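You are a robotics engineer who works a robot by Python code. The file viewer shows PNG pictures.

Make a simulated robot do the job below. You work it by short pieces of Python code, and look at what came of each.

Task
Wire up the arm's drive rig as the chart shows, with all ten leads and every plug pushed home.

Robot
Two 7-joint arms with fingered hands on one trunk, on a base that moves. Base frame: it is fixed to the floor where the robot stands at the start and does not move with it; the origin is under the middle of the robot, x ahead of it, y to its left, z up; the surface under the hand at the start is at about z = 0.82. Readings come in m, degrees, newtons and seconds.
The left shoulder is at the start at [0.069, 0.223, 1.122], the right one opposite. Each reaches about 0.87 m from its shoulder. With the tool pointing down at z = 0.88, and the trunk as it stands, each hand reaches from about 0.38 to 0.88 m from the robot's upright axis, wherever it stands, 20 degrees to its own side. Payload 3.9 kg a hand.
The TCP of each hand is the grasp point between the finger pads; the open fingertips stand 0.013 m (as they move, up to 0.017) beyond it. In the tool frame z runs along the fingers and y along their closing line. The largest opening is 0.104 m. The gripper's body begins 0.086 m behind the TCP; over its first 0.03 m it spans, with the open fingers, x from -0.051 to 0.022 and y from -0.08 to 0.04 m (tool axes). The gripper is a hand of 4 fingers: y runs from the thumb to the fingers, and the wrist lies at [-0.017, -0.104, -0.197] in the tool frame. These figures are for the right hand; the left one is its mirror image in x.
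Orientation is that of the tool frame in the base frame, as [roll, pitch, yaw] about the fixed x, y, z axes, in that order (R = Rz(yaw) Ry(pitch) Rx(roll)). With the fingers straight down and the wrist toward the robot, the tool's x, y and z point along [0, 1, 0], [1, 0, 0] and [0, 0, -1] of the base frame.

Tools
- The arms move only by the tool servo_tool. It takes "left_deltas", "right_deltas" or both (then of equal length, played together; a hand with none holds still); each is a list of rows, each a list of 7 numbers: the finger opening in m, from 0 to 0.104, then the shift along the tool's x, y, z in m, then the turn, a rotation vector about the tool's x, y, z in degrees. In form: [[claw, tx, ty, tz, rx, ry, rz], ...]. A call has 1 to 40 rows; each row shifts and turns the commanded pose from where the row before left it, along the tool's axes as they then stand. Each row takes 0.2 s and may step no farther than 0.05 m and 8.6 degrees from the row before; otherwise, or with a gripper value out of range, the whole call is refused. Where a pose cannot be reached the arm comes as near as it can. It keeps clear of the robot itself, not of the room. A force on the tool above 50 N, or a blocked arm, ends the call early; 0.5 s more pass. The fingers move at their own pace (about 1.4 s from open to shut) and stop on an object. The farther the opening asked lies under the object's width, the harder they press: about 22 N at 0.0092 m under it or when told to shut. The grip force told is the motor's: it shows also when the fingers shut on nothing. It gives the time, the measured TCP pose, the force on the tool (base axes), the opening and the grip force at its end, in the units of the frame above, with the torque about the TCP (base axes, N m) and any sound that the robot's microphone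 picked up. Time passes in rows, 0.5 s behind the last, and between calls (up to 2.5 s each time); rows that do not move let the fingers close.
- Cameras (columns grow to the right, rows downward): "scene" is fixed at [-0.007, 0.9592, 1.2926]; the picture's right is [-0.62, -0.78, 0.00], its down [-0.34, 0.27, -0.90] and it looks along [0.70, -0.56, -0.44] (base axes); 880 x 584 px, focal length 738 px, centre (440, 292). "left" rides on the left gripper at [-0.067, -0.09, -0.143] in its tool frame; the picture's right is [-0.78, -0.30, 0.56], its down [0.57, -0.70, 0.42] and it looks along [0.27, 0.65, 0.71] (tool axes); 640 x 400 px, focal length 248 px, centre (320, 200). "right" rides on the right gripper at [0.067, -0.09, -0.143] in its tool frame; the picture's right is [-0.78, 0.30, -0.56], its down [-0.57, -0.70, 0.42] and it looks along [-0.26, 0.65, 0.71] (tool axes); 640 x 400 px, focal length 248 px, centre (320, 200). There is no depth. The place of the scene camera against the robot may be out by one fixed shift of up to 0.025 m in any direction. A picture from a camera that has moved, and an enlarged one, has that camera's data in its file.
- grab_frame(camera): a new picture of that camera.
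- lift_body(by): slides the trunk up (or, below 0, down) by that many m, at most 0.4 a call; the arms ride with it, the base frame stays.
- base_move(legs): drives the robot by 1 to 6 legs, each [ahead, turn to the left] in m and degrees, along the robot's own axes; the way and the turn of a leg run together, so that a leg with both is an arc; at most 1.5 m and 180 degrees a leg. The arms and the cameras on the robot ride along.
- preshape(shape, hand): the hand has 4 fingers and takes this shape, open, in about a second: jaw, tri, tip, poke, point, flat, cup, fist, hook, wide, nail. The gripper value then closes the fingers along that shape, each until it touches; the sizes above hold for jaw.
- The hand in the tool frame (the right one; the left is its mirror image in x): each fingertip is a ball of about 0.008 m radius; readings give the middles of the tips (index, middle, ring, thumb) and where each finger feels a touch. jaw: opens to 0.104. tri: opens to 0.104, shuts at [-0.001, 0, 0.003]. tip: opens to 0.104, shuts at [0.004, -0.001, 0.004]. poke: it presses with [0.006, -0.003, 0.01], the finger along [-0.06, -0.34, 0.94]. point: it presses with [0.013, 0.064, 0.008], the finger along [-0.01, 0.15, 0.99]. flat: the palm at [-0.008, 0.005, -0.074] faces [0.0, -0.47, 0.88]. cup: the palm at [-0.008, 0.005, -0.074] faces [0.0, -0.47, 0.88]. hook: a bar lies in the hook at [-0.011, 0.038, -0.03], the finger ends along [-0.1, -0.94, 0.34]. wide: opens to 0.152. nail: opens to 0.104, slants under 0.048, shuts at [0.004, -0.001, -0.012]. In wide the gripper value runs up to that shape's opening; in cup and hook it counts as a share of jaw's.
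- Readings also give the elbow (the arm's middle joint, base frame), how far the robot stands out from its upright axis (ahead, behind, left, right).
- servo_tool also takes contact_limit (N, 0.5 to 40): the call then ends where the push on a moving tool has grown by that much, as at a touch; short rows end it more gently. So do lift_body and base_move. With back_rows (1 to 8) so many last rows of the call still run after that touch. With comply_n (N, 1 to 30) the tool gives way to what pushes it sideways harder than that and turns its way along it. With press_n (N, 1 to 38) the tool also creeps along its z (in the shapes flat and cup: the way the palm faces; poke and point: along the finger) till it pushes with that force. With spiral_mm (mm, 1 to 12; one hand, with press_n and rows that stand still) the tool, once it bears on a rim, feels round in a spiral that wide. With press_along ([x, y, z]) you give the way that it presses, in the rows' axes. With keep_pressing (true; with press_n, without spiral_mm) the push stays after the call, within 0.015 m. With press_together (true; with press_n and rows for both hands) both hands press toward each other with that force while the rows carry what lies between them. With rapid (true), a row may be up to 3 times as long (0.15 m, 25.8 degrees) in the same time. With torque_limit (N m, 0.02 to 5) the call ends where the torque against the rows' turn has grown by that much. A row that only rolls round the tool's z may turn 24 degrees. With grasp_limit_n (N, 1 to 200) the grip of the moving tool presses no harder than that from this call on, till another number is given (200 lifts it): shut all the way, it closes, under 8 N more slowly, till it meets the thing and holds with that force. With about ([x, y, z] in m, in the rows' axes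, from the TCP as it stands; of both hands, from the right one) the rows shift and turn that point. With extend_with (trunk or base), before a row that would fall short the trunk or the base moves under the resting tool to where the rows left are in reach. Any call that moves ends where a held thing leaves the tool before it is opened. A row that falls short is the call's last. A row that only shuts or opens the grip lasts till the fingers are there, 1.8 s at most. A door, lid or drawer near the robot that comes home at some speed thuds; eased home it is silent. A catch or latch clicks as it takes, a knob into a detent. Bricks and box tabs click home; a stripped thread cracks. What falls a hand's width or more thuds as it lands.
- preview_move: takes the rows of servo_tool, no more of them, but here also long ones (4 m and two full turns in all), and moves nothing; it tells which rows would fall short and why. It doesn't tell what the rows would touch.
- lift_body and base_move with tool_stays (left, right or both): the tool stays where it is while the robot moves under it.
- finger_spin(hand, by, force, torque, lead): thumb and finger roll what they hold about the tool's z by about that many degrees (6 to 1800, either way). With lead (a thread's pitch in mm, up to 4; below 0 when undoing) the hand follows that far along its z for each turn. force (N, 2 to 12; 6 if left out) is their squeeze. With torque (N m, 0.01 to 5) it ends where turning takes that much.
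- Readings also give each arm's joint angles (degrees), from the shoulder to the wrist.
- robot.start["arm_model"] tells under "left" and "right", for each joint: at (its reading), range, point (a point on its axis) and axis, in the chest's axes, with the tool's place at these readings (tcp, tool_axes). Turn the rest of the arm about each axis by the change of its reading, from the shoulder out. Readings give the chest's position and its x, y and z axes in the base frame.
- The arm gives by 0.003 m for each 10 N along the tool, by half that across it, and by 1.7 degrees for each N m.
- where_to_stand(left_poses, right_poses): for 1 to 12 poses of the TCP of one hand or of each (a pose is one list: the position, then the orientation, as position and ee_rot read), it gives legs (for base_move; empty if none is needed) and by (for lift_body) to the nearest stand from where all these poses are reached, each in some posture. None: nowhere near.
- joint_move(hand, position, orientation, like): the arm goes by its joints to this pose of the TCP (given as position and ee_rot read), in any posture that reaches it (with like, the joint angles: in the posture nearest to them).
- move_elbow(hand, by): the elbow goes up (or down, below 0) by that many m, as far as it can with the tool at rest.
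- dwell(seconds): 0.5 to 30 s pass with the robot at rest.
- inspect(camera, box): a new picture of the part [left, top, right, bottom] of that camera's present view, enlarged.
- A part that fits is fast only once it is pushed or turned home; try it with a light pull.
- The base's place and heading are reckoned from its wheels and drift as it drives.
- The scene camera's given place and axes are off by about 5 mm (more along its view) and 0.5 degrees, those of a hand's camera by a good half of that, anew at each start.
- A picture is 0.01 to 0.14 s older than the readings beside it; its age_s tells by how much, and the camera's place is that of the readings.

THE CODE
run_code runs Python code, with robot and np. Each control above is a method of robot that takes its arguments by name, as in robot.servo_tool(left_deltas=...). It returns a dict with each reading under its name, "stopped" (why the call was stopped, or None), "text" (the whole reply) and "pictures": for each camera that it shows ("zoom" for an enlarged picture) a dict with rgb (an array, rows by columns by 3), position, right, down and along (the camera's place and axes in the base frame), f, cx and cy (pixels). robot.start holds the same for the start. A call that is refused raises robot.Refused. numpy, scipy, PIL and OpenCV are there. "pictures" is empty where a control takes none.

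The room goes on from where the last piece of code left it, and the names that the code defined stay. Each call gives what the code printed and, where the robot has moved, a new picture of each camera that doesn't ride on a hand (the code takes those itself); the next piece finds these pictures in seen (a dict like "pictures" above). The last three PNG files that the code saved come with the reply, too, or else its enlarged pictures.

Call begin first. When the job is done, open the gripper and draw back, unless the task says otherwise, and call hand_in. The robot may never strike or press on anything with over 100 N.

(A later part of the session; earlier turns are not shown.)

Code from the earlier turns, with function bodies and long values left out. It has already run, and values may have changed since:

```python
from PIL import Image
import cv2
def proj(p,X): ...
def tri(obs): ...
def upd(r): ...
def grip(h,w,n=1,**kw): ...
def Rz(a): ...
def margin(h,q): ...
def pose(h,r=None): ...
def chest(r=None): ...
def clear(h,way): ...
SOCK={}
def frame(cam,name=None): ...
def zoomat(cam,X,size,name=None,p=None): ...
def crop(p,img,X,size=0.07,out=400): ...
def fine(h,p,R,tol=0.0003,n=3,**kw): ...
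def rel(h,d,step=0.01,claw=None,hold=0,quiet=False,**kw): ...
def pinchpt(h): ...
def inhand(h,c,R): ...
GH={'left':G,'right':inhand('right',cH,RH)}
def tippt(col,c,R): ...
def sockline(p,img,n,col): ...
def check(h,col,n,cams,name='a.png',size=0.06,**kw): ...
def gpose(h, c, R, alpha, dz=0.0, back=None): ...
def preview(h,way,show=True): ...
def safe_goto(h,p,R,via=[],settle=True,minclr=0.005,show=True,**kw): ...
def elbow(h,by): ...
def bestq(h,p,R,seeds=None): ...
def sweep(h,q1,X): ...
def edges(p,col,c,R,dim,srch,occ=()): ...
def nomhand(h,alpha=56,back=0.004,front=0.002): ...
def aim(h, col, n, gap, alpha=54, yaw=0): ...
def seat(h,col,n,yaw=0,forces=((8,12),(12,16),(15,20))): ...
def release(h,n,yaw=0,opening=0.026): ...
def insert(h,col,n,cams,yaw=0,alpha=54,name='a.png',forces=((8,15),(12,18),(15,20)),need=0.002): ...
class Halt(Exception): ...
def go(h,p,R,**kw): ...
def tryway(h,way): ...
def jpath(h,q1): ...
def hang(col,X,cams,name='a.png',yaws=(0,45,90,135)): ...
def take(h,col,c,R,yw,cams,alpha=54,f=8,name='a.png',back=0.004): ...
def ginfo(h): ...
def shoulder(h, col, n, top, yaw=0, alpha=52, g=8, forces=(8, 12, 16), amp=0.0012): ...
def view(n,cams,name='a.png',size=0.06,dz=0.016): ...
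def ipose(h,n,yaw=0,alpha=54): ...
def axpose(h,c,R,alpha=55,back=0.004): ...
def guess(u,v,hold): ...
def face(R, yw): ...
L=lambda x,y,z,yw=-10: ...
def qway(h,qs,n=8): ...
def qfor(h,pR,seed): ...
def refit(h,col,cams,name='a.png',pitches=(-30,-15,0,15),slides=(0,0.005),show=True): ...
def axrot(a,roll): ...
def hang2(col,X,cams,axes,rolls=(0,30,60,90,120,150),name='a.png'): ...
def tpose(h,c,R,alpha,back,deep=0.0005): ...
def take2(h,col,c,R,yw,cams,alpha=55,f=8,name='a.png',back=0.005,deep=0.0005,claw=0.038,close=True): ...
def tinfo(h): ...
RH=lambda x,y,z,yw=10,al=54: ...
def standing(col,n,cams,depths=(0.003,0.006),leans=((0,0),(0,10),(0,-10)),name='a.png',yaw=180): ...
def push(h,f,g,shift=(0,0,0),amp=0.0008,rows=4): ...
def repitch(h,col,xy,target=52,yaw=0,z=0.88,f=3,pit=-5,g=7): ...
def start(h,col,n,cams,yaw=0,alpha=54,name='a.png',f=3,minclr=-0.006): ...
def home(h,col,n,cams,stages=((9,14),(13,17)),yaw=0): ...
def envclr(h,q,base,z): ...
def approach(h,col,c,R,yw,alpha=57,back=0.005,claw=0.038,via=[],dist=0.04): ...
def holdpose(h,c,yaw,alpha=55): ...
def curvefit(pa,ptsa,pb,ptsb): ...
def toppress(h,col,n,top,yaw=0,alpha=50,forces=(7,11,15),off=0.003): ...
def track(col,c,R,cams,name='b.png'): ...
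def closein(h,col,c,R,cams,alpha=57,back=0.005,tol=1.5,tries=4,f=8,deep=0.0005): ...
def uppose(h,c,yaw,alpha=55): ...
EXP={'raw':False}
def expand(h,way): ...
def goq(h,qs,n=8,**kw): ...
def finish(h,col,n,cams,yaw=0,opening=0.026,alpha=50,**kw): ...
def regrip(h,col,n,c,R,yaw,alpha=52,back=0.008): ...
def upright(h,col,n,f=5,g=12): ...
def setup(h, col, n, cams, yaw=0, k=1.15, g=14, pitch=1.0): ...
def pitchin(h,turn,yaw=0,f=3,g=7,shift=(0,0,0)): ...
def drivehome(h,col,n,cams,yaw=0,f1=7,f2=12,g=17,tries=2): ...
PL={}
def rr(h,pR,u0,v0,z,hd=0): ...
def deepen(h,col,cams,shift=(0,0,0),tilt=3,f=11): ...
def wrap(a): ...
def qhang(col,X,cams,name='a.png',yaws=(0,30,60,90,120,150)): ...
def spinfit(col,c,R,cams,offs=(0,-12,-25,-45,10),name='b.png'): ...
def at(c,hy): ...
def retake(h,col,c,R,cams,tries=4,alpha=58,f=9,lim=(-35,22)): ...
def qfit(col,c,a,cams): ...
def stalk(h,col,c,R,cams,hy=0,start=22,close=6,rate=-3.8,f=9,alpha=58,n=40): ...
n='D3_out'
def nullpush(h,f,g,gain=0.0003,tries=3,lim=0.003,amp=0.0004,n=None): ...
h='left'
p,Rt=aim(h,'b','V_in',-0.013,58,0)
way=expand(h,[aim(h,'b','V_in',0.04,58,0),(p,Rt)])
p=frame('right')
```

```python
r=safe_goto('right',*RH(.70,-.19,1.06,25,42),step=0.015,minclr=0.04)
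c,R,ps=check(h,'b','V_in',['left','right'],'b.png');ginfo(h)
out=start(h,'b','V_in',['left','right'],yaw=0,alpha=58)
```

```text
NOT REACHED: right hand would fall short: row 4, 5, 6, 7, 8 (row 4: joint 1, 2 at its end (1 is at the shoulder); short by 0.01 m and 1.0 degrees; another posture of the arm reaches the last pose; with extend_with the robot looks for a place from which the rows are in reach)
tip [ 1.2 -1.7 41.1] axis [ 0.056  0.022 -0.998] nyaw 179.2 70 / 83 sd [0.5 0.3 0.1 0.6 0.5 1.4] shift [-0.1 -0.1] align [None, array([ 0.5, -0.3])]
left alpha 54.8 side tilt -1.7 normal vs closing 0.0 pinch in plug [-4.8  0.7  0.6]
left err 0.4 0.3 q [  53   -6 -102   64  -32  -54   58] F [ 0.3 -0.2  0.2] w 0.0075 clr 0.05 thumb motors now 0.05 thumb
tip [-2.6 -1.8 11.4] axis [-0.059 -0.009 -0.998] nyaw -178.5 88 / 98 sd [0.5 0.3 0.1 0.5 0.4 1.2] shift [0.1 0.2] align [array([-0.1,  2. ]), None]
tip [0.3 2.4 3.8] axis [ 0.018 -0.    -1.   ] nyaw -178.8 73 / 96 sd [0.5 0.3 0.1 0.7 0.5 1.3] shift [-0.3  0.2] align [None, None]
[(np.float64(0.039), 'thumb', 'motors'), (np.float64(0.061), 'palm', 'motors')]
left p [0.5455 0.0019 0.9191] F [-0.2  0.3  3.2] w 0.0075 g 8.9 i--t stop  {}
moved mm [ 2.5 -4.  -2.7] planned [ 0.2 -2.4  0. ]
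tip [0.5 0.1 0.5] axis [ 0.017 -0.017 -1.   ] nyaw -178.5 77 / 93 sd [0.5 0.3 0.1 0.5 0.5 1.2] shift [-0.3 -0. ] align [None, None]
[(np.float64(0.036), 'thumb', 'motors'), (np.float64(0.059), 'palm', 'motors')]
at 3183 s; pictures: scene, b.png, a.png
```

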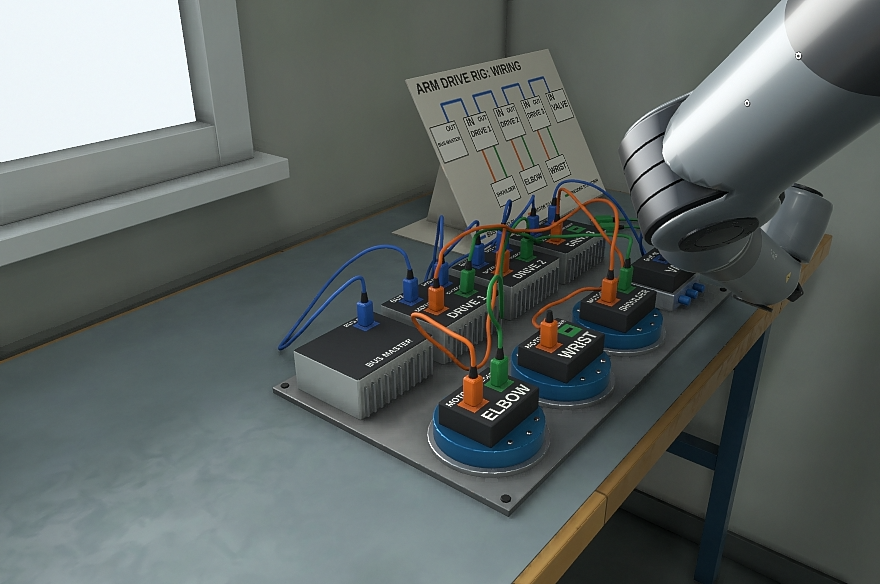

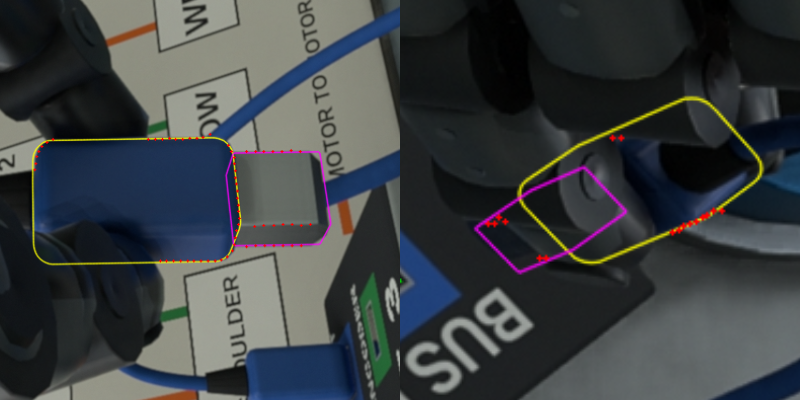

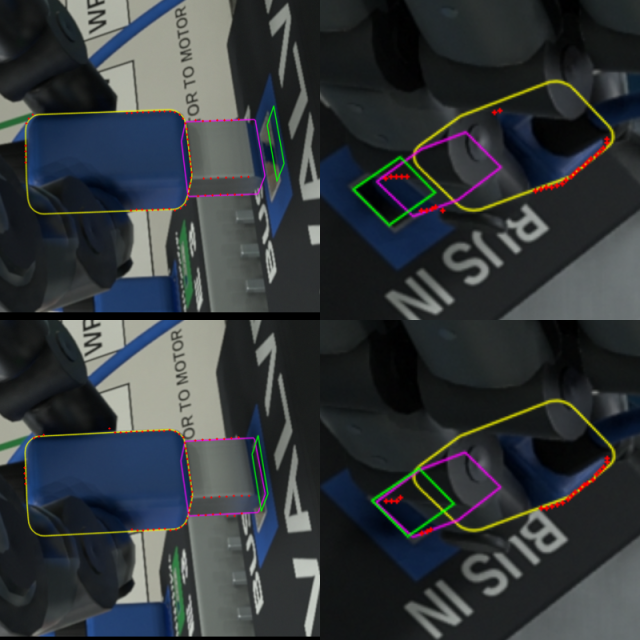

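```python
n='V_in'
r=rel(h,[0,0.002,0.004],step=0.002,hold=2)
X=SOCK[n]+[0,0,0.004];ims=[]
for k in ('left','right'):
    p=zoomat(k,X,70);im=p['rgb'].copy();ims.append(crop(p,im,X,0.035,500))
Image.fromarray(np.hstack(ims)).save('b.png')
c,R,ps=check(h,'b',n,['left','right'],'a.png')
```

```text
left p [0.5459 0.0046 0.9225] F [ 0.  -0.2  0.5] w 0.0076 g 8.8 i--t stop  {}
tip [ 5.7 -1.   2.8] axis [ 0.12  -0.082 -0.989] nyaw -177.9 66 / 92 sd [0.5 0.3 0.2 0.6 0.4 1.2] shift [-0.2  0.1] align [None, None]
at 3184 s; pictures: scene, b.png, a.png
```

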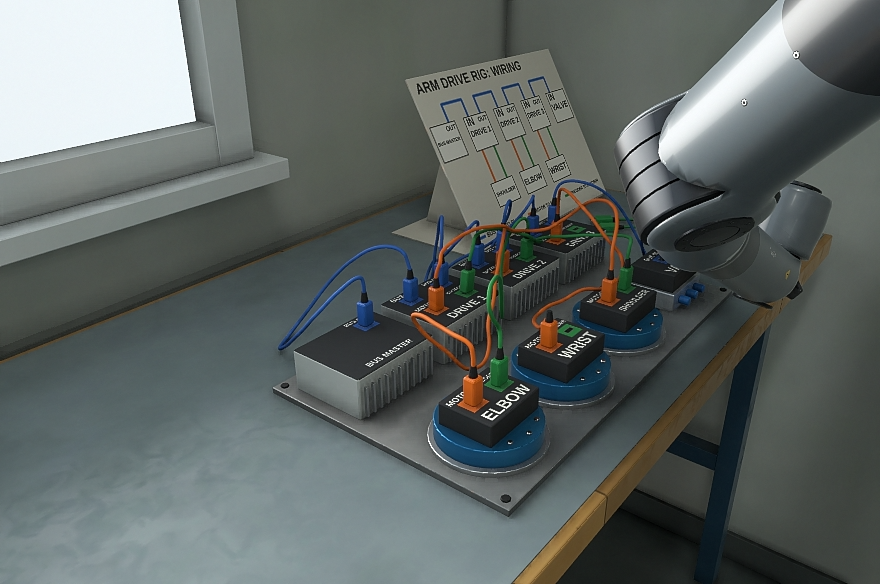

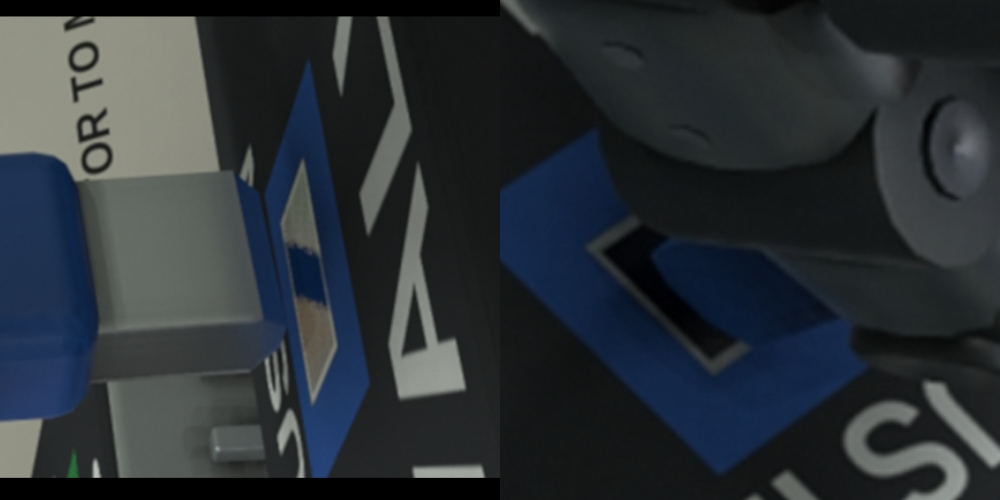

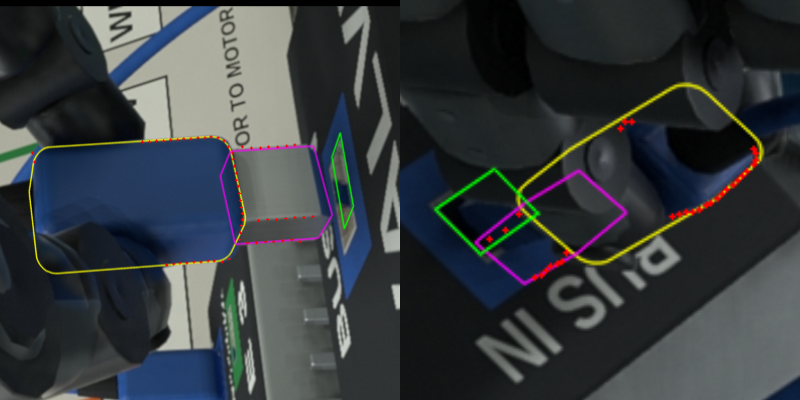

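```python
r=rel(h,[0,0,0.004],step=0.002,hold=1,quiet=True)
tg=RH(.70,-.17,1.02,25,45)
print([(q.round().astype(int).tolist(),round(margin('right',q))) for q in bestq('right',*tg,seeds=[(20,60,-50,75,0,30,0),(40,80,-90,70,20,60,0)])])
r=elbow('right',-0.15)
way=expand('right',[tg]);print(preview('right',way,show=False)['text'][:200],clear('right',way))
```

```text
[([45, 64, -76, 29, -5, 85, 13], 27)]
elbow [ 0.1958 -0.188   1.4331] [-50 114  25  68   0  79  39] None
right hand would fall short: row 5, 6, 7, 8, 9 (row 5: joint 1, 2 at its end (1 is at the shoulder); short by 0.029 m and 2.0 degrees; another posture of the arm reaches the last pose; with extend_wit ((np.float64(0.065), 'fore', 'wallR', 0, 7), (array([-65.    , 146.    ,   0.0199,  85.7917,  57.5652,  61.91  , -16.3781]), np.float64(0.09317052445887915)))
at 3186 s; pictures: scene
```

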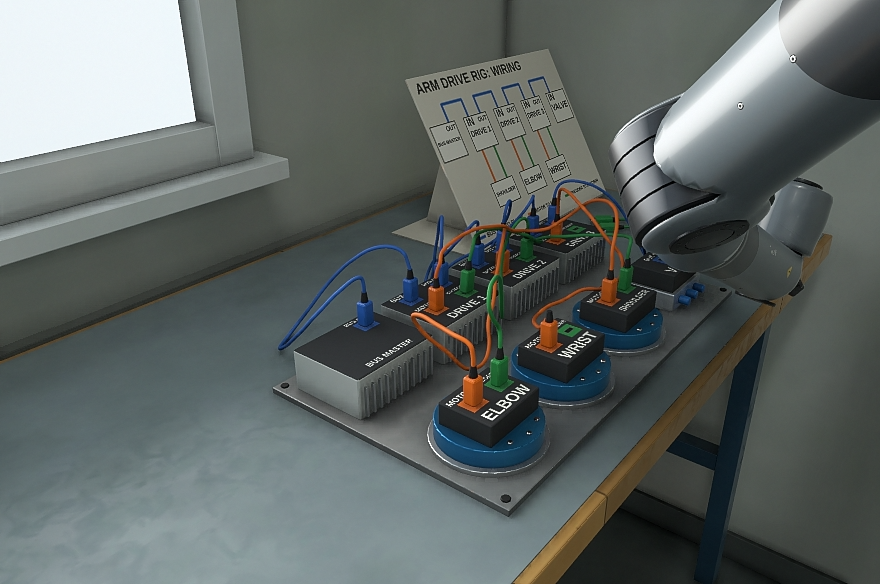

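```python
def tryq(h,qs,n=8):
    way=qway(h,qs,n);EXP['raw']=True
    try:
        w2=expand(h,way);print(preview(h,w2,show=False)['text'][:120].split('\n')[0],clear(h,w2))
    finally: EXP['raw']=False
    print(np.array([w[0] for w in way[::2]]).round(2).tolist())
tg=RH(.66,-.17,1.07,25,45);q=qfor('right',tg,[30,70,-60,55,0,80,10]);print(q.round())
tryq('right',[q])
tryq('right',[[-15,85,-5,80,0,70,20],q])
```

```text
[ 35.  81. -63.  55.  -9.  77.  18.]
every row is in reach ((np.float64(0.005), 'fore', 'wallR', 3, 12), (array([-65.    , 146.    ,  -3.9511,  81.3529,  55.5845,  73.1213, -13.5829]), np.float64(0.048420045112158715)))
[[0.59, -0.24, 1.26], [0.57, -0.28, 1.21], [0.59, -0.27, 1.15], [0.63, -0.21, 1.09]]
every row is in reach ((np.float64(0.045), 'fore', 'wallR', 2, 16), (array([-65.    , 146.    ,  -3.9512,  81.353 ,  55.5845,  73.1213, -13.583 ]), np.float64(0.04842042344862738)))
[[0.6, -0.21, 1.26], [0.59, -0.22, 1.24], [0.59, -0.21, 1.22], [0.6, -0.18, 1.2], [0.61, -0.16, 1.17], [0.63, -0.16, 1.13], [0.64, -0.16, 1.1], [0.65, -0.16, 1.08]]
at 3186 s; pictures: scene
```

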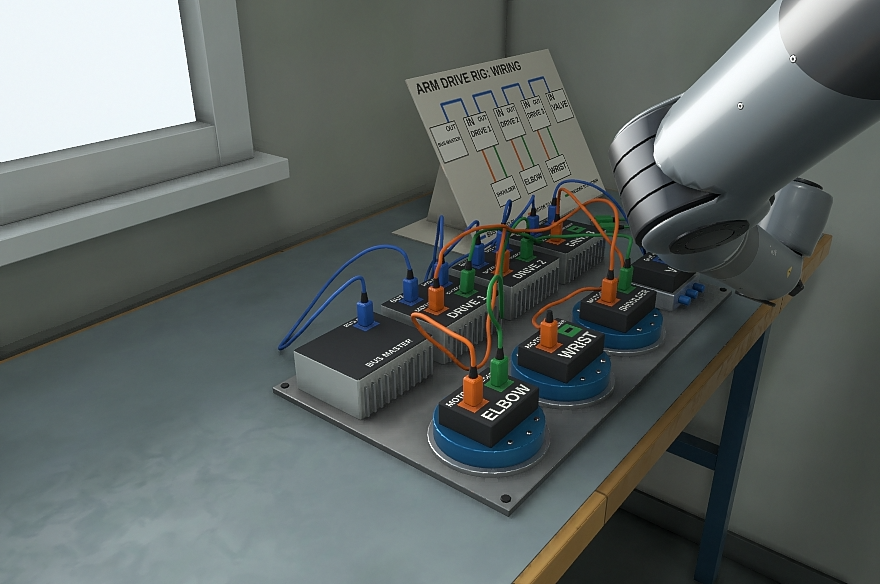

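```python
tryq('right',[[-30,85,15,88,0,60,25],[0,68,-15,85,0,50,10]])
```

```text
every row is in reach ((np.float64(0.057), 'fore', 'wallR', 1, 16), (array([  3.4021,  79.5132, -28.104 ,  89.2897,  20.1768,  49.931 ,  -2.7835]), np.float64(2.9992693212642393e-05)))
[[0.6, -0.21, 1.26], [0.6, -0.21, 1.25], [0.6, -0.2, 1.25], [0.6, -0.18, 1.24], [0.62, -0.17, 1.23], [0.63, -0.16, 1.21], [0.66, -0.14, 1.18], [0.68, -0.11, 1.16]]
at 3186 s; pictures: scene
```

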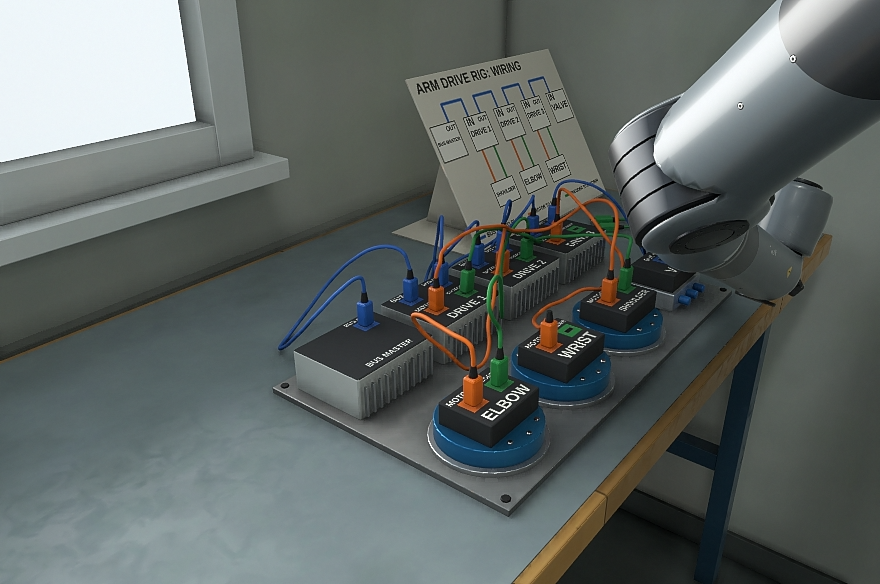

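```python
r=goq('right',[[-30,85,15,88,0,60,25],[0,68,-15,85,0,50,10]],step=0.012)
tg=RH(.69,-.16,1.04,20,48)
way=expand('right',[tg]);print(preview('right',way,show=False)['text'][:100],clear('right',way))
r=safe_goto('right',*tg,step=0.012,minclr=0.04)
c,R=refit(h,'b',['left','right'],pitches=(-6,0,6),slides=(0,));print((tippt('b',c,R)-SOCK[n])*1000,R[:,0])
p=frame('right');Image.fromarray(p['rgb']).resize((960,600)).save('b.png')
```

```text
right err 1.9 0.3 q [  1  74 -22  88  11  49   3] F [-0.4 -0.1 -0.6] w 0.0285 clr 0.057 fore wallR now 0.191 wrist
every row is in reach
right fingertips at the last pose, as now bent (base frame): [[0.7, 0.031, 1.0 ((np.float64(0.099), 'fore', 'wallR', 3, 4), (array([ 30.6185,  73.546 , -53.903 ,  51.4094, -12.6809,  71.8034,  17.7367]), np.float64(0.0002919788758744755)))
right err 1.1 0.3 q [ 30  73 -52  51 -14  72  18] F [-0.1  0.1 -0.1] w 0.0285 clr 0.099 fore wallR now 0.112 wrist
[93, 93, 95]
left alpha 57.9 side tilt -0.0 normal vs closing 1.4 pinch in plug [-6.7  0.7  1.6]
[1.408  2.0142 6.7338] [ 0.0007 -0.0229 -0.9997]
at 3196 s; pictures: scene, a.png, b.png
```

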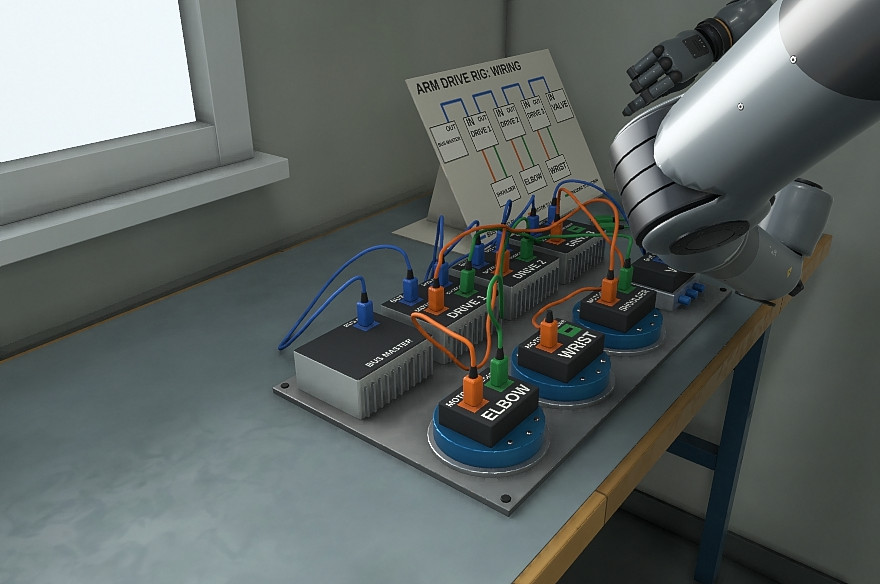

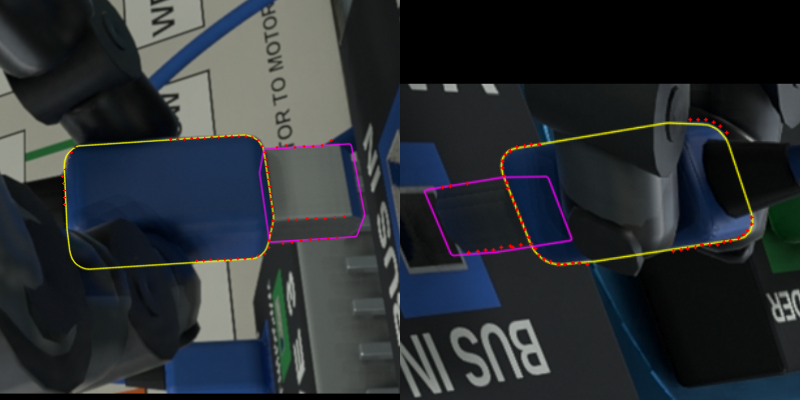

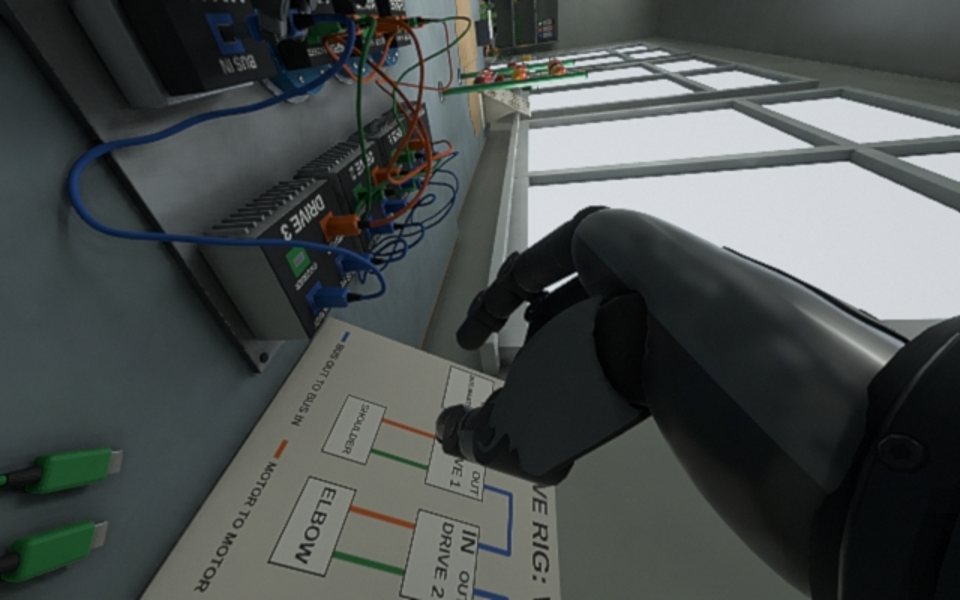

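```python
r=safe_goto('right',*RH(.66,-.15,1.04,38,48),step=0.012,minclr=0.04)
c,R,ps=check(h,'b',n,['left','right'],'a.png')
X=SOCK[n]+[0,0,0.004];ims=[]
for k in ('left','right'):
    p=zoomat(k,X,70);im=p['rgb'].copy();sockline(p,im,n,'b');ims.append(crop(p,im,X,0.035,500))
Image.fromarray(np.hstack(ims)).save('b.png')
```

```text
right err 0.6 0.4 q [ 39  67 -60  35 -20  95  10] F [ 0.2 -0.1 -0.3] w 0.0285 clr 0.076 fore wallR now 0.091 fore
tip [0.4 0.6 7.1] axis [-0.006 -0.017 -1.   ] nyaw -179.7 109 / 128 sd [0.5 0.3 0.1 0.6 0.5 1.1] shift [-0.1  0.1] align [array([0.6, 1.9]), None]
at 3197 s; pictures: scene, a.png, b.png
```

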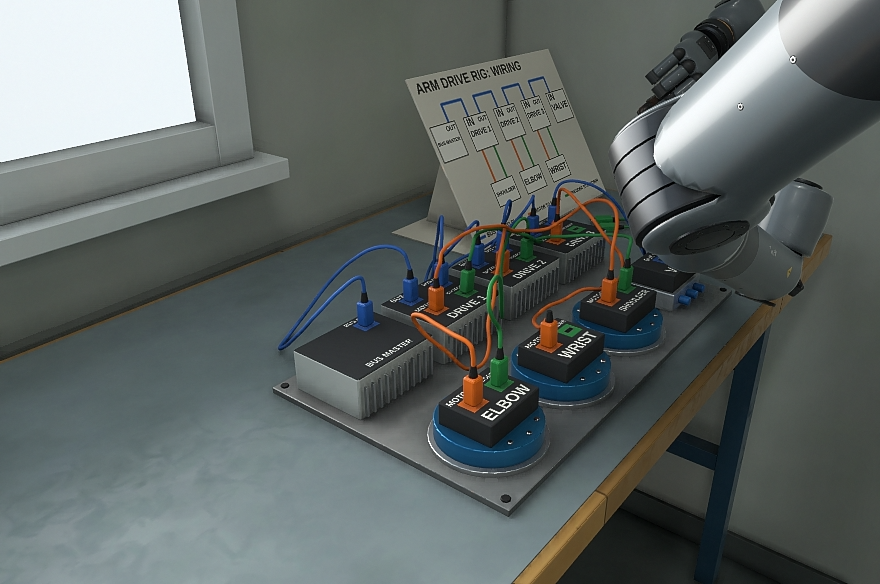

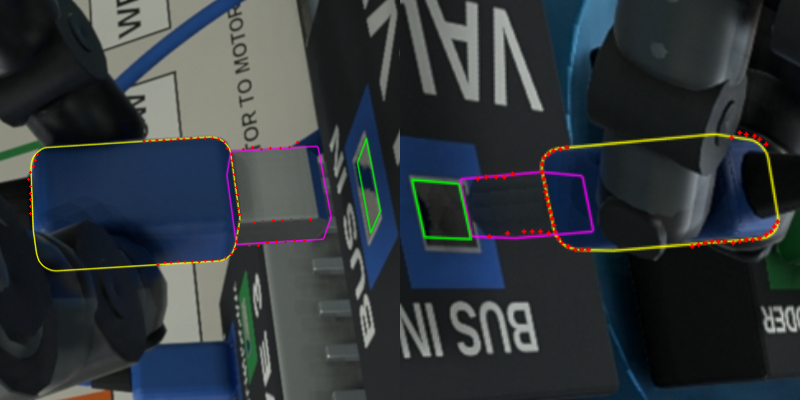

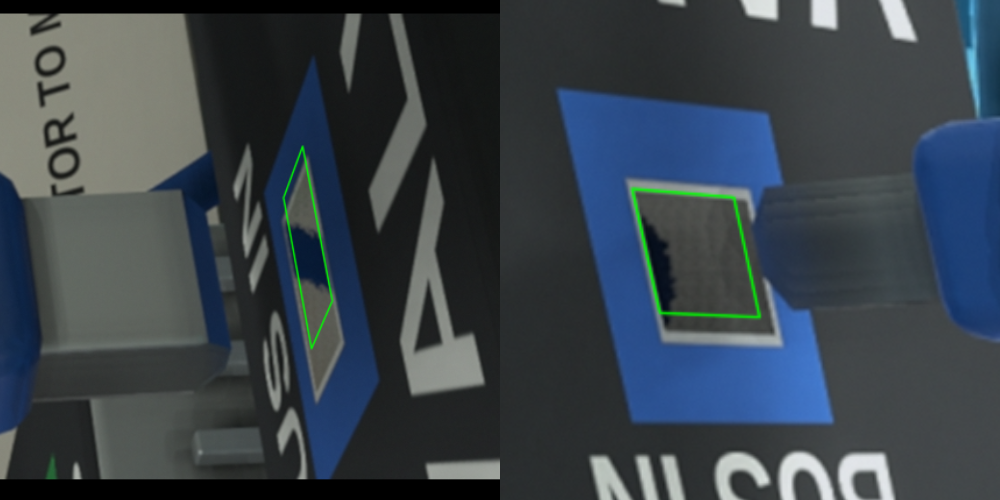

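```python
p0,R0=pose(h)
print(fine(h,p0+[0,-0.0004,-0.005],R0,tol=0.0005,n=3))
r=rel(h,[0,0,-0.008],step=0.001,contact_limit=3);print(pose(h)[0]-p0)
c,R=standing('b',n,['left','right'],depths=(0.001,0.004),leans=((0,0),),name='a.png')
i,t=pinchpt(h);print('index',((i-SOCK[n])*1000).round(1),'thumb',((t-SOCK[n])*1000).round(1))
```

```text
(array([-0.5, -0.1, -0.6]), 0.0)
left p [0.5446 0.0043 0.918 ] F [-1.2 -0.2  2.3] w 0.0086 g 8.4 i--t stop stopped in row 7 (left hand): the force on the tool changed by as much as was asked; the commanded pose now li {}
[ 0.0002 -0.001  -0.0086]
[64, 12]
tip [-0.   4.   0.4] axis [-0.01   0.039 -0.999] nyaw 177.9 95 / 126
index [ 0.3 -8.8 33.4] thumb [-0.3 16.8 33.5]
at 3201 s; pictures: scene, a.png
```

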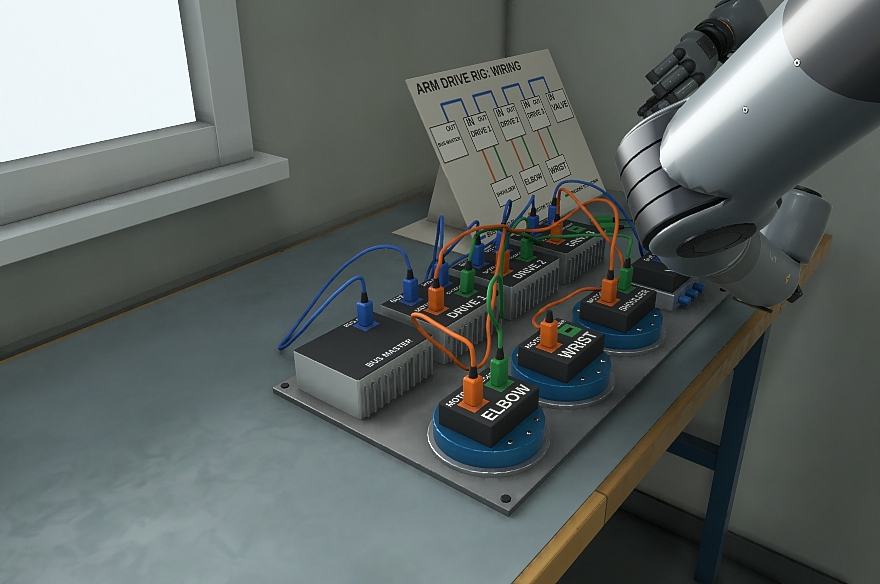

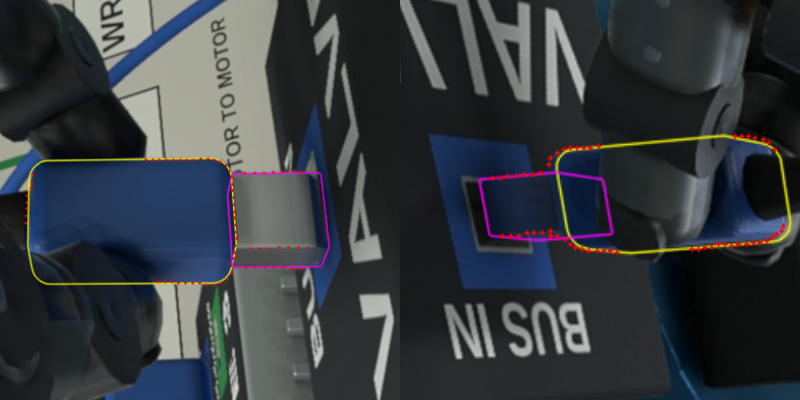

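```python
r=push(h,2.5,9,(0.0005,-0.002,0),amp=0.0008)
c,R=standing('b',n,['left','right'],depths=(0.001,0.004),leans=((0,0),),name='a.png')
i,t=pinchpt(h);print('index',((i-SOCK[n])*1000).round(1),'thumb',((t-SOCK[n])*1000).round(1))
```

```text
left p [0.5461 0.0036 0.9169] F [0.3 0.7 1.9] w 0.0092 g 9.0 i--t stop  {}
moved mm [ 1.4 -0.8 -1.1]
[28, 60]
tip [ 1.   2.1 -2.5] axis [-0.001 -0.03  -1.   ] nyaw 179.4 86 / 112
index [ 1.8 -9.6 32.3] thumb [ 0.8 16.5 30.5]
at 3204 s; pictures: scene, a.png
```

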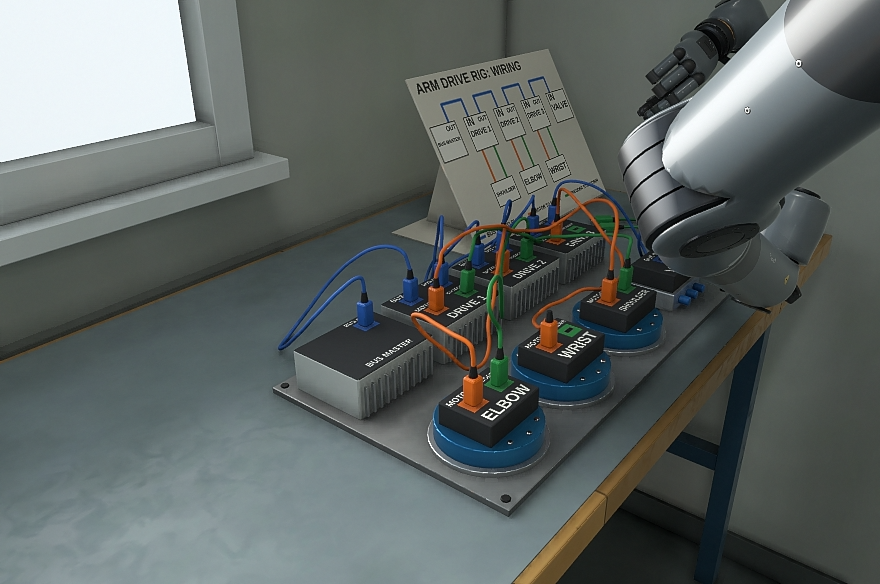

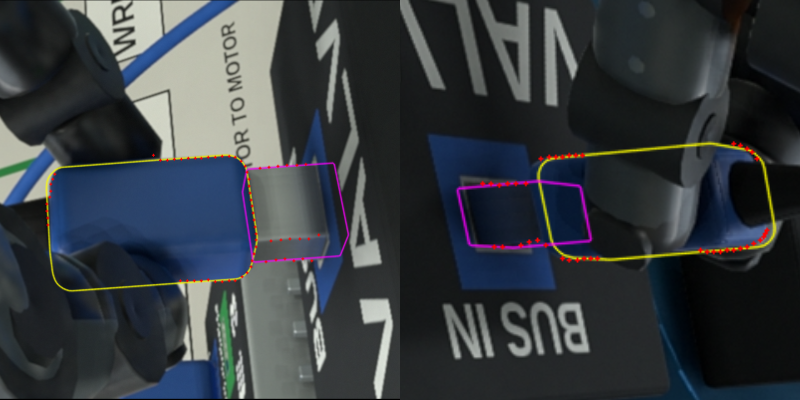

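```python
GH[h]=inhand(h,c,R)
r=push(h,8,13,(0,0.0003,0),amp=0.0005)
c,R=standing('b',n,['left','right'],depths=(0.005,0.008),leans=((0,0),(0,5)),name='b.png')
i,t=pinchpt(h);print('index',((i-SOCK[n])*1000).round(1),'thumb',((t-SOCK[n])*1000).round(1))
if 'heard' not in r: print(nullpush(h,12,17,gain=0.0004,tries=1,n=n))
c,R=standing('b',n,['left','right'],depths=(0.008,0.012),leans=((0,0),(0,5)),name='a.png')
```

```text
left p [0.5448 0.0028 0.9097] F [ 0.2 -0.4  7.8] w 0.0094 g 13.0 i--t stop  {}
moved mm [-1.2 -0.7 -7.2]
[41, 37, 44, 49]
tip [ 1.   1.5 -6.6] axis [ 0.039  0.002 -0.999] nyaw 177.5 70 / 91
index [  0.6 -10.4  25.2] thumb [-0.5 15.6 25.6]
left p [0.5455 0.0032 0.9039] F [ 1.2  0.6 10.2] w 0.0082 g 17.0 i--t stop  {'heard': 'snap'}
moved mm [ 0.6  0.4 -5.8]
index [  0.4 -11.1  17. ] thumb [ 0.3 15.5 19.8]
snap
[30, 25, 36, 36]
tip [  1.    2.  -12.6] axis [ 0.036  0.021 -0.999] nyaw 176.7 52 / 68
at 3212 s; pictures: scene, b.png, a.png
```

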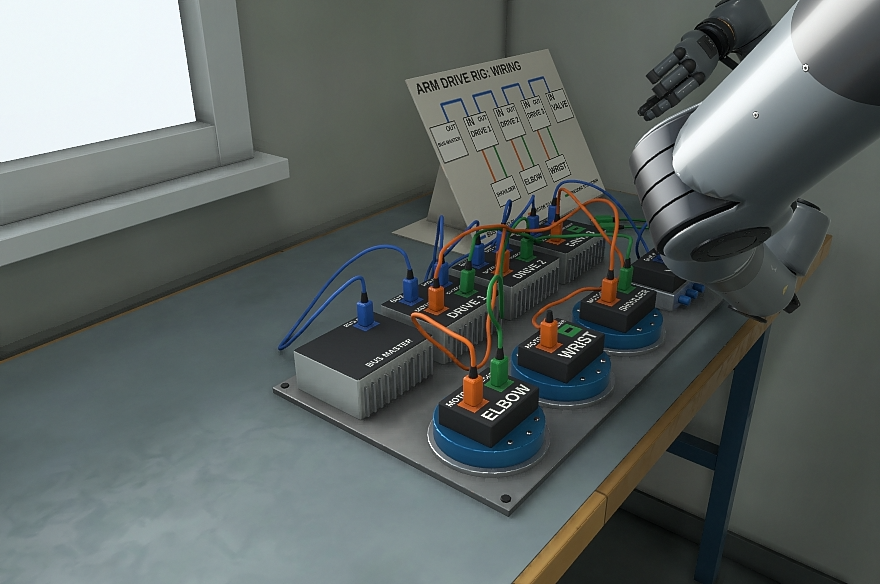

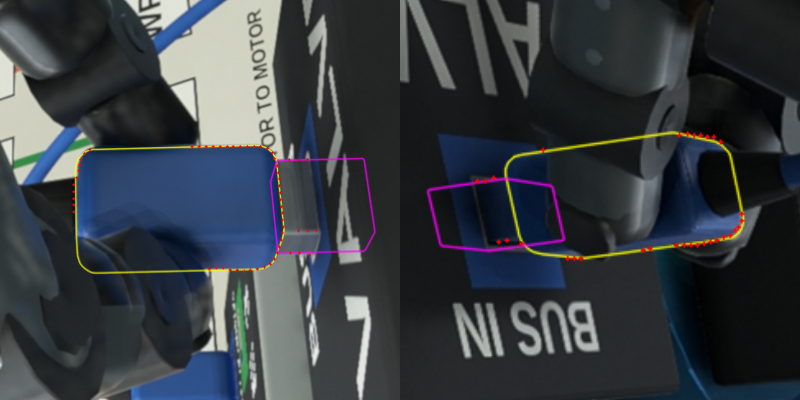

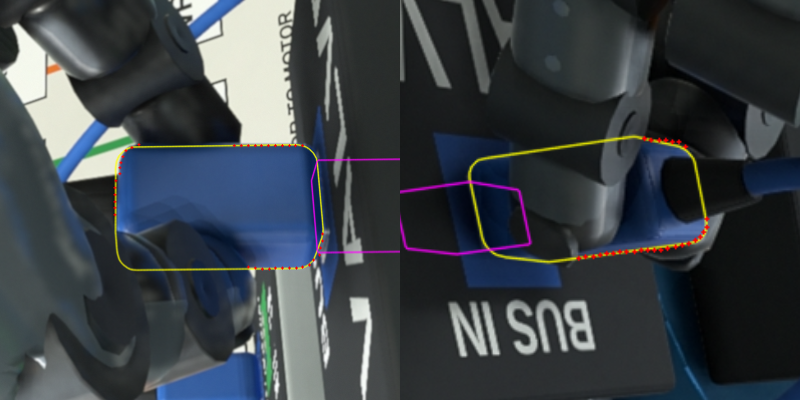

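```python
release('left',n,yaw=0,opening=0.028)
r=go('left',*L(.52,.15,1.10,-10),step=0.015)
r=go('left',*L(.54,.36,1.14,-10),step=0.025)
view(n,['right','scene'],'a.png')
h='right'
for nm in ('g1','g2'):
    c,R=PL[nm];p,Rt=gpose(h,c,R,57);print(nm,[(q.round().astype(int).tolist(),round(margin(h,q))) for q in bestq(h,p,Rt,seeds=[(12,45,-21,69,21,-38,97),(40,60,-70,50,-60,40,150),(40,60,-70,50,0,20,100)])])
p=frame('right');Image.fromarray(p['rgb']).resize((960,600)).save('b.png')
```

```text
eased F [-0.   1.  -0.5] [0.5469 0.0026 0.9068]
left p [0.4853 0.0034 0.9821] F [ 0.4  1.1 -0.1] w 0.0276 g 0.0  stop  {}
left err 1.5 0.4 q [ 55  35 -89 126 -19 -57  30] F [ 0.4 -0.1 -0.1] w 0.0276 clr 0.131 thumb plugs now 0.197 thumb
left err 3.7 0.3 q [ 42  89 -75 143 -33 -22  49] F [-0.3  0.1 -0.1] w 0.0276 clr 0.208 thumb plugs now 0.23 thumb
g1 [([14, 38, -18, 61, 19, -34, 92], 59), ([23, 56, -55, 62, 22, -25, 126], 46)]
g2 [([33, 54, -67, 50, 34, -18, 121], 48), ([23, 39, -23, 47, 27, -29, 86], 45)]
at 3225 s; pictures: scene, a.png, b.png
```

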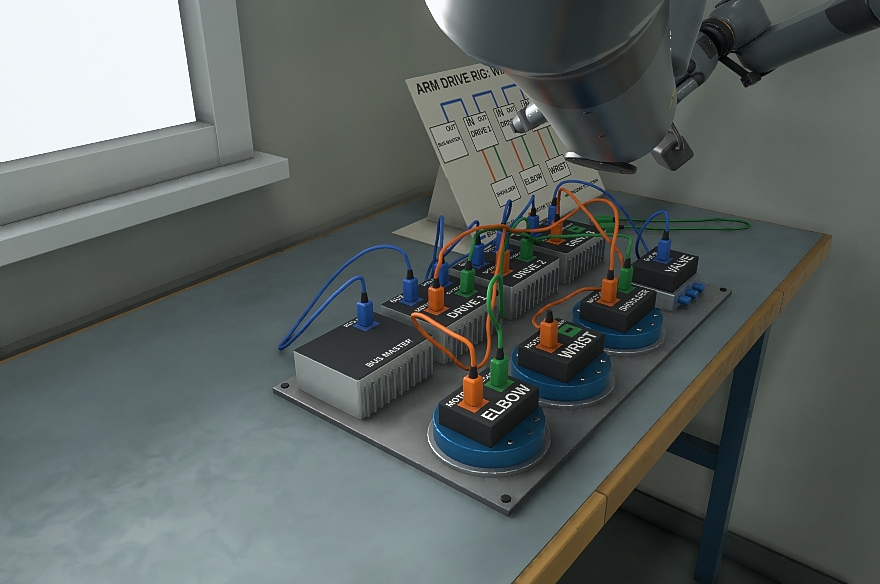

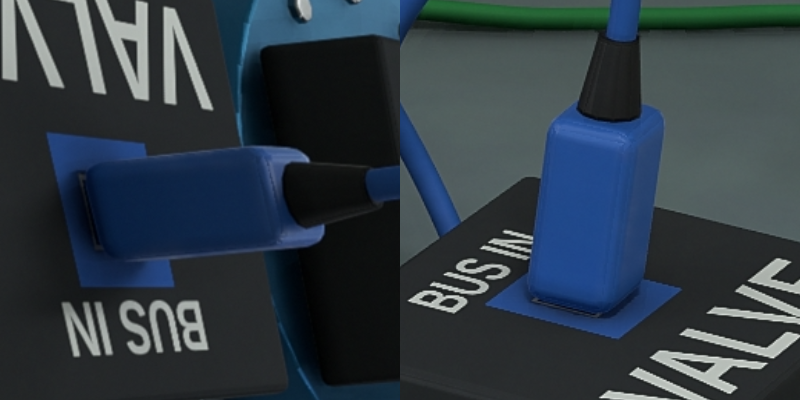

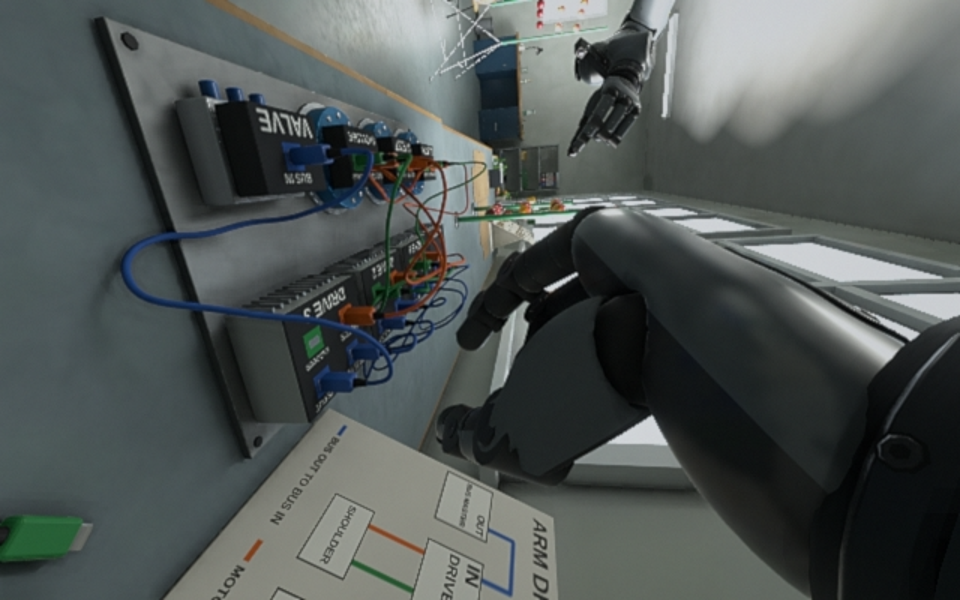

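```python
pr=frame('right');psn=frame('scene')
def ray(p,u,v):
    d=p['along']+p['right']*(u-p['cx'])/p['f']+p['down']*(v-p['cy'])/p['f'];return d/np.linalg.norm(d)
sc=np.array([(555,196),(558,185),(567,181),(582,183),(598,190),(613,202),(626,218),(636,236),(642,252)],float)
scd=np.vstack([a+(b-a)*t for a,b in zip(sc[:-1],sc[1:]) for t in np.linspace(0,1,12,endpoint=False)])
for uv in [(378,380),(390,362),(378,343),(350,328),(310,322),(260,316),(200,308),(150,298)]:
    u,v=uv[0]/1.5,uv[1]/1.5
    best=min(((tri([(pr,u,v),(psn,*s)])) for s in scd),key=lambda o:max(o[1]))
    print(uv,best[0].round(3),np.round(best[1],4))
```

```text
Traceback (most recent call last):
  File "code388", line 8, in <module>
    best=min(((tri([(pr,u,v),(psn,*s)])) for s in scd),key=lambda o:max(o[1]))
  File "code388", line 8, in <genexpr>
    best=min(((tri([(pr,u,v),(psn,*s)])) for s in scd),key=lambda o:max(o[1]))
               ~~~^^^^^^^^^^^^^^^^^^^^^
  File "code4", line 17, in tri
    o,d=ray(p,u,v);M=np.eye(3)-np.outer(d,d);A+=M;b+=M@o
    ^^^
ValueError: too many values to unpack (expected 2)
at 3225 s; pictures: none, as the robot has not moved
```

```python
import linecache
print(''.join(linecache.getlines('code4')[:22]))
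def ray(p,u,v):
    d=np.array(p['along'])+np.array(p['right'])*(u-p['cx'])/p['f']+np.array(p['down'])*(v-p['cy'])/p['f'];return np.array(p['position']),d/np.linalg.norm(d)
for uv in [(378,380),(390,362),(378,343),(350,328),(310,322),(260,316),(200,308),(150,298)]:
    u,v=uv[0]/1.5,uv[1]/1.5
    best=min(((tri([(pr,u,v),(psn,*s)])) for s in scd),key=lambda o:max(o[1]))
    print(uv,best[0].round(3),np.round(best[1],4))
```

```text
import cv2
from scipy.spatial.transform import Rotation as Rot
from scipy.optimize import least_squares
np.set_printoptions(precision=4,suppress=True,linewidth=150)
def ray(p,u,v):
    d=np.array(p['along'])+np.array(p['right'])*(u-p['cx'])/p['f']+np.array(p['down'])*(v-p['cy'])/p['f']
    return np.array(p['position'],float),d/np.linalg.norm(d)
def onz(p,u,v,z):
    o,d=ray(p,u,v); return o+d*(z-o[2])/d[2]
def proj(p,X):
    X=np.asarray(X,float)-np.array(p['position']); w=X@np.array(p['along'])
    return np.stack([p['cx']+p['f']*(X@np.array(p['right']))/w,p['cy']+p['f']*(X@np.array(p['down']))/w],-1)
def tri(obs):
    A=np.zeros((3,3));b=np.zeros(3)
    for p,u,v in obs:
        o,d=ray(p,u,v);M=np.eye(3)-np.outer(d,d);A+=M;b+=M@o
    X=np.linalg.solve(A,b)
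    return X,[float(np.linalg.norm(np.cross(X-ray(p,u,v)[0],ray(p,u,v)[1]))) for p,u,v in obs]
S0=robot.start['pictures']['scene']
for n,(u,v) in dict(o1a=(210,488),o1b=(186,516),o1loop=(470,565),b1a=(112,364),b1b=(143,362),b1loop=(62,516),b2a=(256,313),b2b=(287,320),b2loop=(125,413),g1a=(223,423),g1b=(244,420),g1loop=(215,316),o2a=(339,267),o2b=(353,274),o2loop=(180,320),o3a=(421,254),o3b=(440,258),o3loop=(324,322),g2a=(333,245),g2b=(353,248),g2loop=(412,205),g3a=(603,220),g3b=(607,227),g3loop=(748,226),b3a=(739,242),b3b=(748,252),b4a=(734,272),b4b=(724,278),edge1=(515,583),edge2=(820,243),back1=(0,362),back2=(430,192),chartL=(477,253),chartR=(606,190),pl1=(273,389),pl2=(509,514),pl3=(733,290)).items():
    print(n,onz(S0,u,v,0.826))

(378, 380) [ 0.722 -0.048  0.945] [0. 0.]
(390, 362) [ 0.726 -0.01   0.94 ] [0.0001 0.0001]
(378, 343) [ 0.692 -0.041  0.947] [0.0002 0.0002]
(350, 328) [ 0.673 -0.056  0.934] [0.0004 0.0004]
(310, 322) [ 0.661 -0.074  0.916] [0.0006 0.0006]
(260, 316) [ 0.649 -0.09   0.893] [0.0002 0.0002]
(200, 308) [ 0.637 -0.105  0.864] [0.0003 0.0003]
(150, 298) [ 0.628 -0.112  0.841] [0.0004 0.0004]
at 3225 s; pictures: none, as the robot has not moved
```

```python
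h='right';G=np.array([0.638,-0.104,0.867]);d=Rz(30)@[1,0,0]
A=RH(*(G-d*0.03+[0,0,0.02]),30,42);B=RH(*(G+d*0.001),30,42);C=RH(0.725,-0.135,0.872,30,42)
way=expand(h,[RH(*(G-d*0.04+[0,-0.02,0.10]),30,42),A,B,C]);print(preview(h,way,show=False)['text'][:100],clear(h,way))
r=go(h,*A,via=[RH(*(G-d*0.04+[0,-0.02,0.10]),30,42)],claw=0.028,step=0.012)
p=zoomat('right',G,200);im=p['rgb'].copy();cv2.circle(im,tuple(int(x) for x in proj(p,G)),6,(255,0,0),2);Image.fromarray(im).save('a.png')
```

```text
right hand would fall short: row 10, 11, 12, 13 (row 10: the arm is stretched; short by 0.006 m and  ((np.float64(0.066), 'mcp', 'motors', 6, 10), (array([  57.7355,   47.8207, -146.    ,   30.8966,   54.6441,   81.9708,   -8.738 ]), np.float64(0.0547532305993806)))
right err 2.7 0.2 q [ 24  62 -59  42 -19  76   5] F [ 0.  -0.1  0.1] w 0.0285 clr 0.085 fore wallR now 0.089 thumb
at 3229 s; pictures: scene, a.png
```

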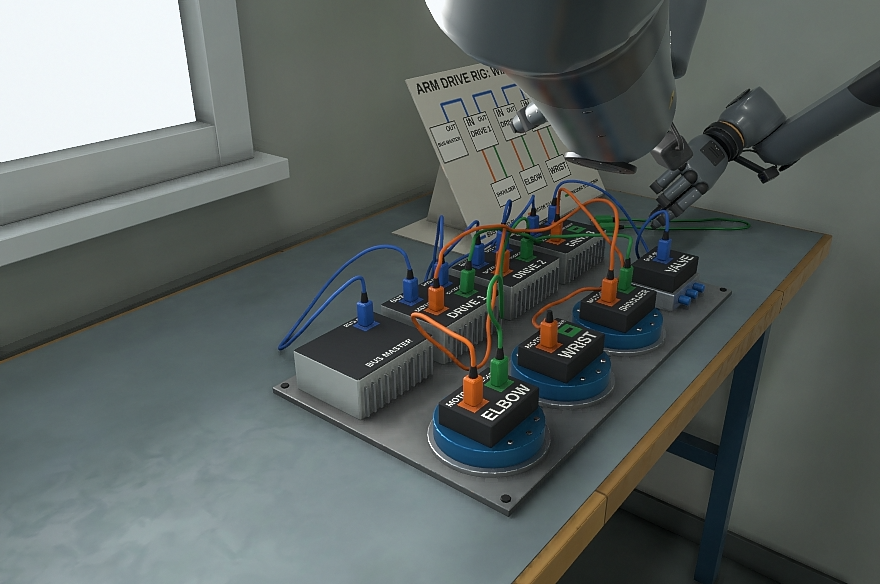

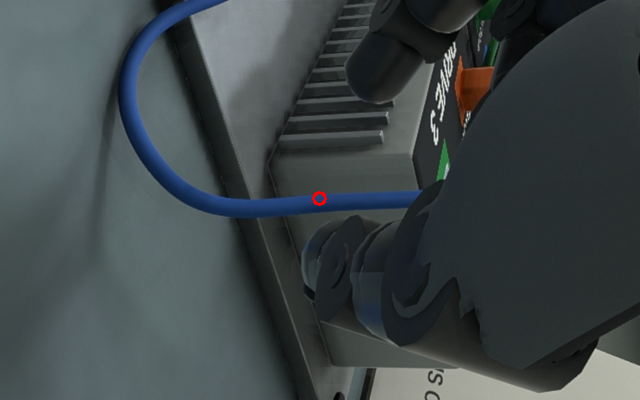

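```python
r=go('left',*L(.56,.36,1.22,-10),step=0.025,show=False)
r=upd(robot.lift_body(by=-0.10,tool_stays='right'));print(r['stopped'],chest()[0],pose(h)[0])
r=go(h,*RH(*(G+d*0.002),30,42),step=0.006)
r=grip(h,0,3,grasp_limit_n=5)
r=go(h,*RH(0.73,-0.13,0.872,15,42),step=0.005,contact_limit=4)
p=frame('right');Image.fromarray(p['rgb']).resize((960,600)).save('a.png')
```

```text
None [0.0928 0.3044 1.2331] [ 0.6127 -0.1206  0.8926]
right err 0.7 0.3 q [ 26  72 -56  58 -20  72  15] F [-0.2 -0.4 -0.2] w 0.0285 clr 0.066 mcp motors now 0.066 mcp
right p [ 0.64   -0.1026  0.8726] F [-0.  -0.1 -0.1] w 0.0001 g 5.2  stop  {}
right err 2.3 0.3 q [ 37  61 -58  40 -18  66  22] F [-0.1 -0.1 -0.3] w 0.0001 clr 0.058 mcp drives now 0.058 mcp
at 3242 s; pictures: scene, a.png
```

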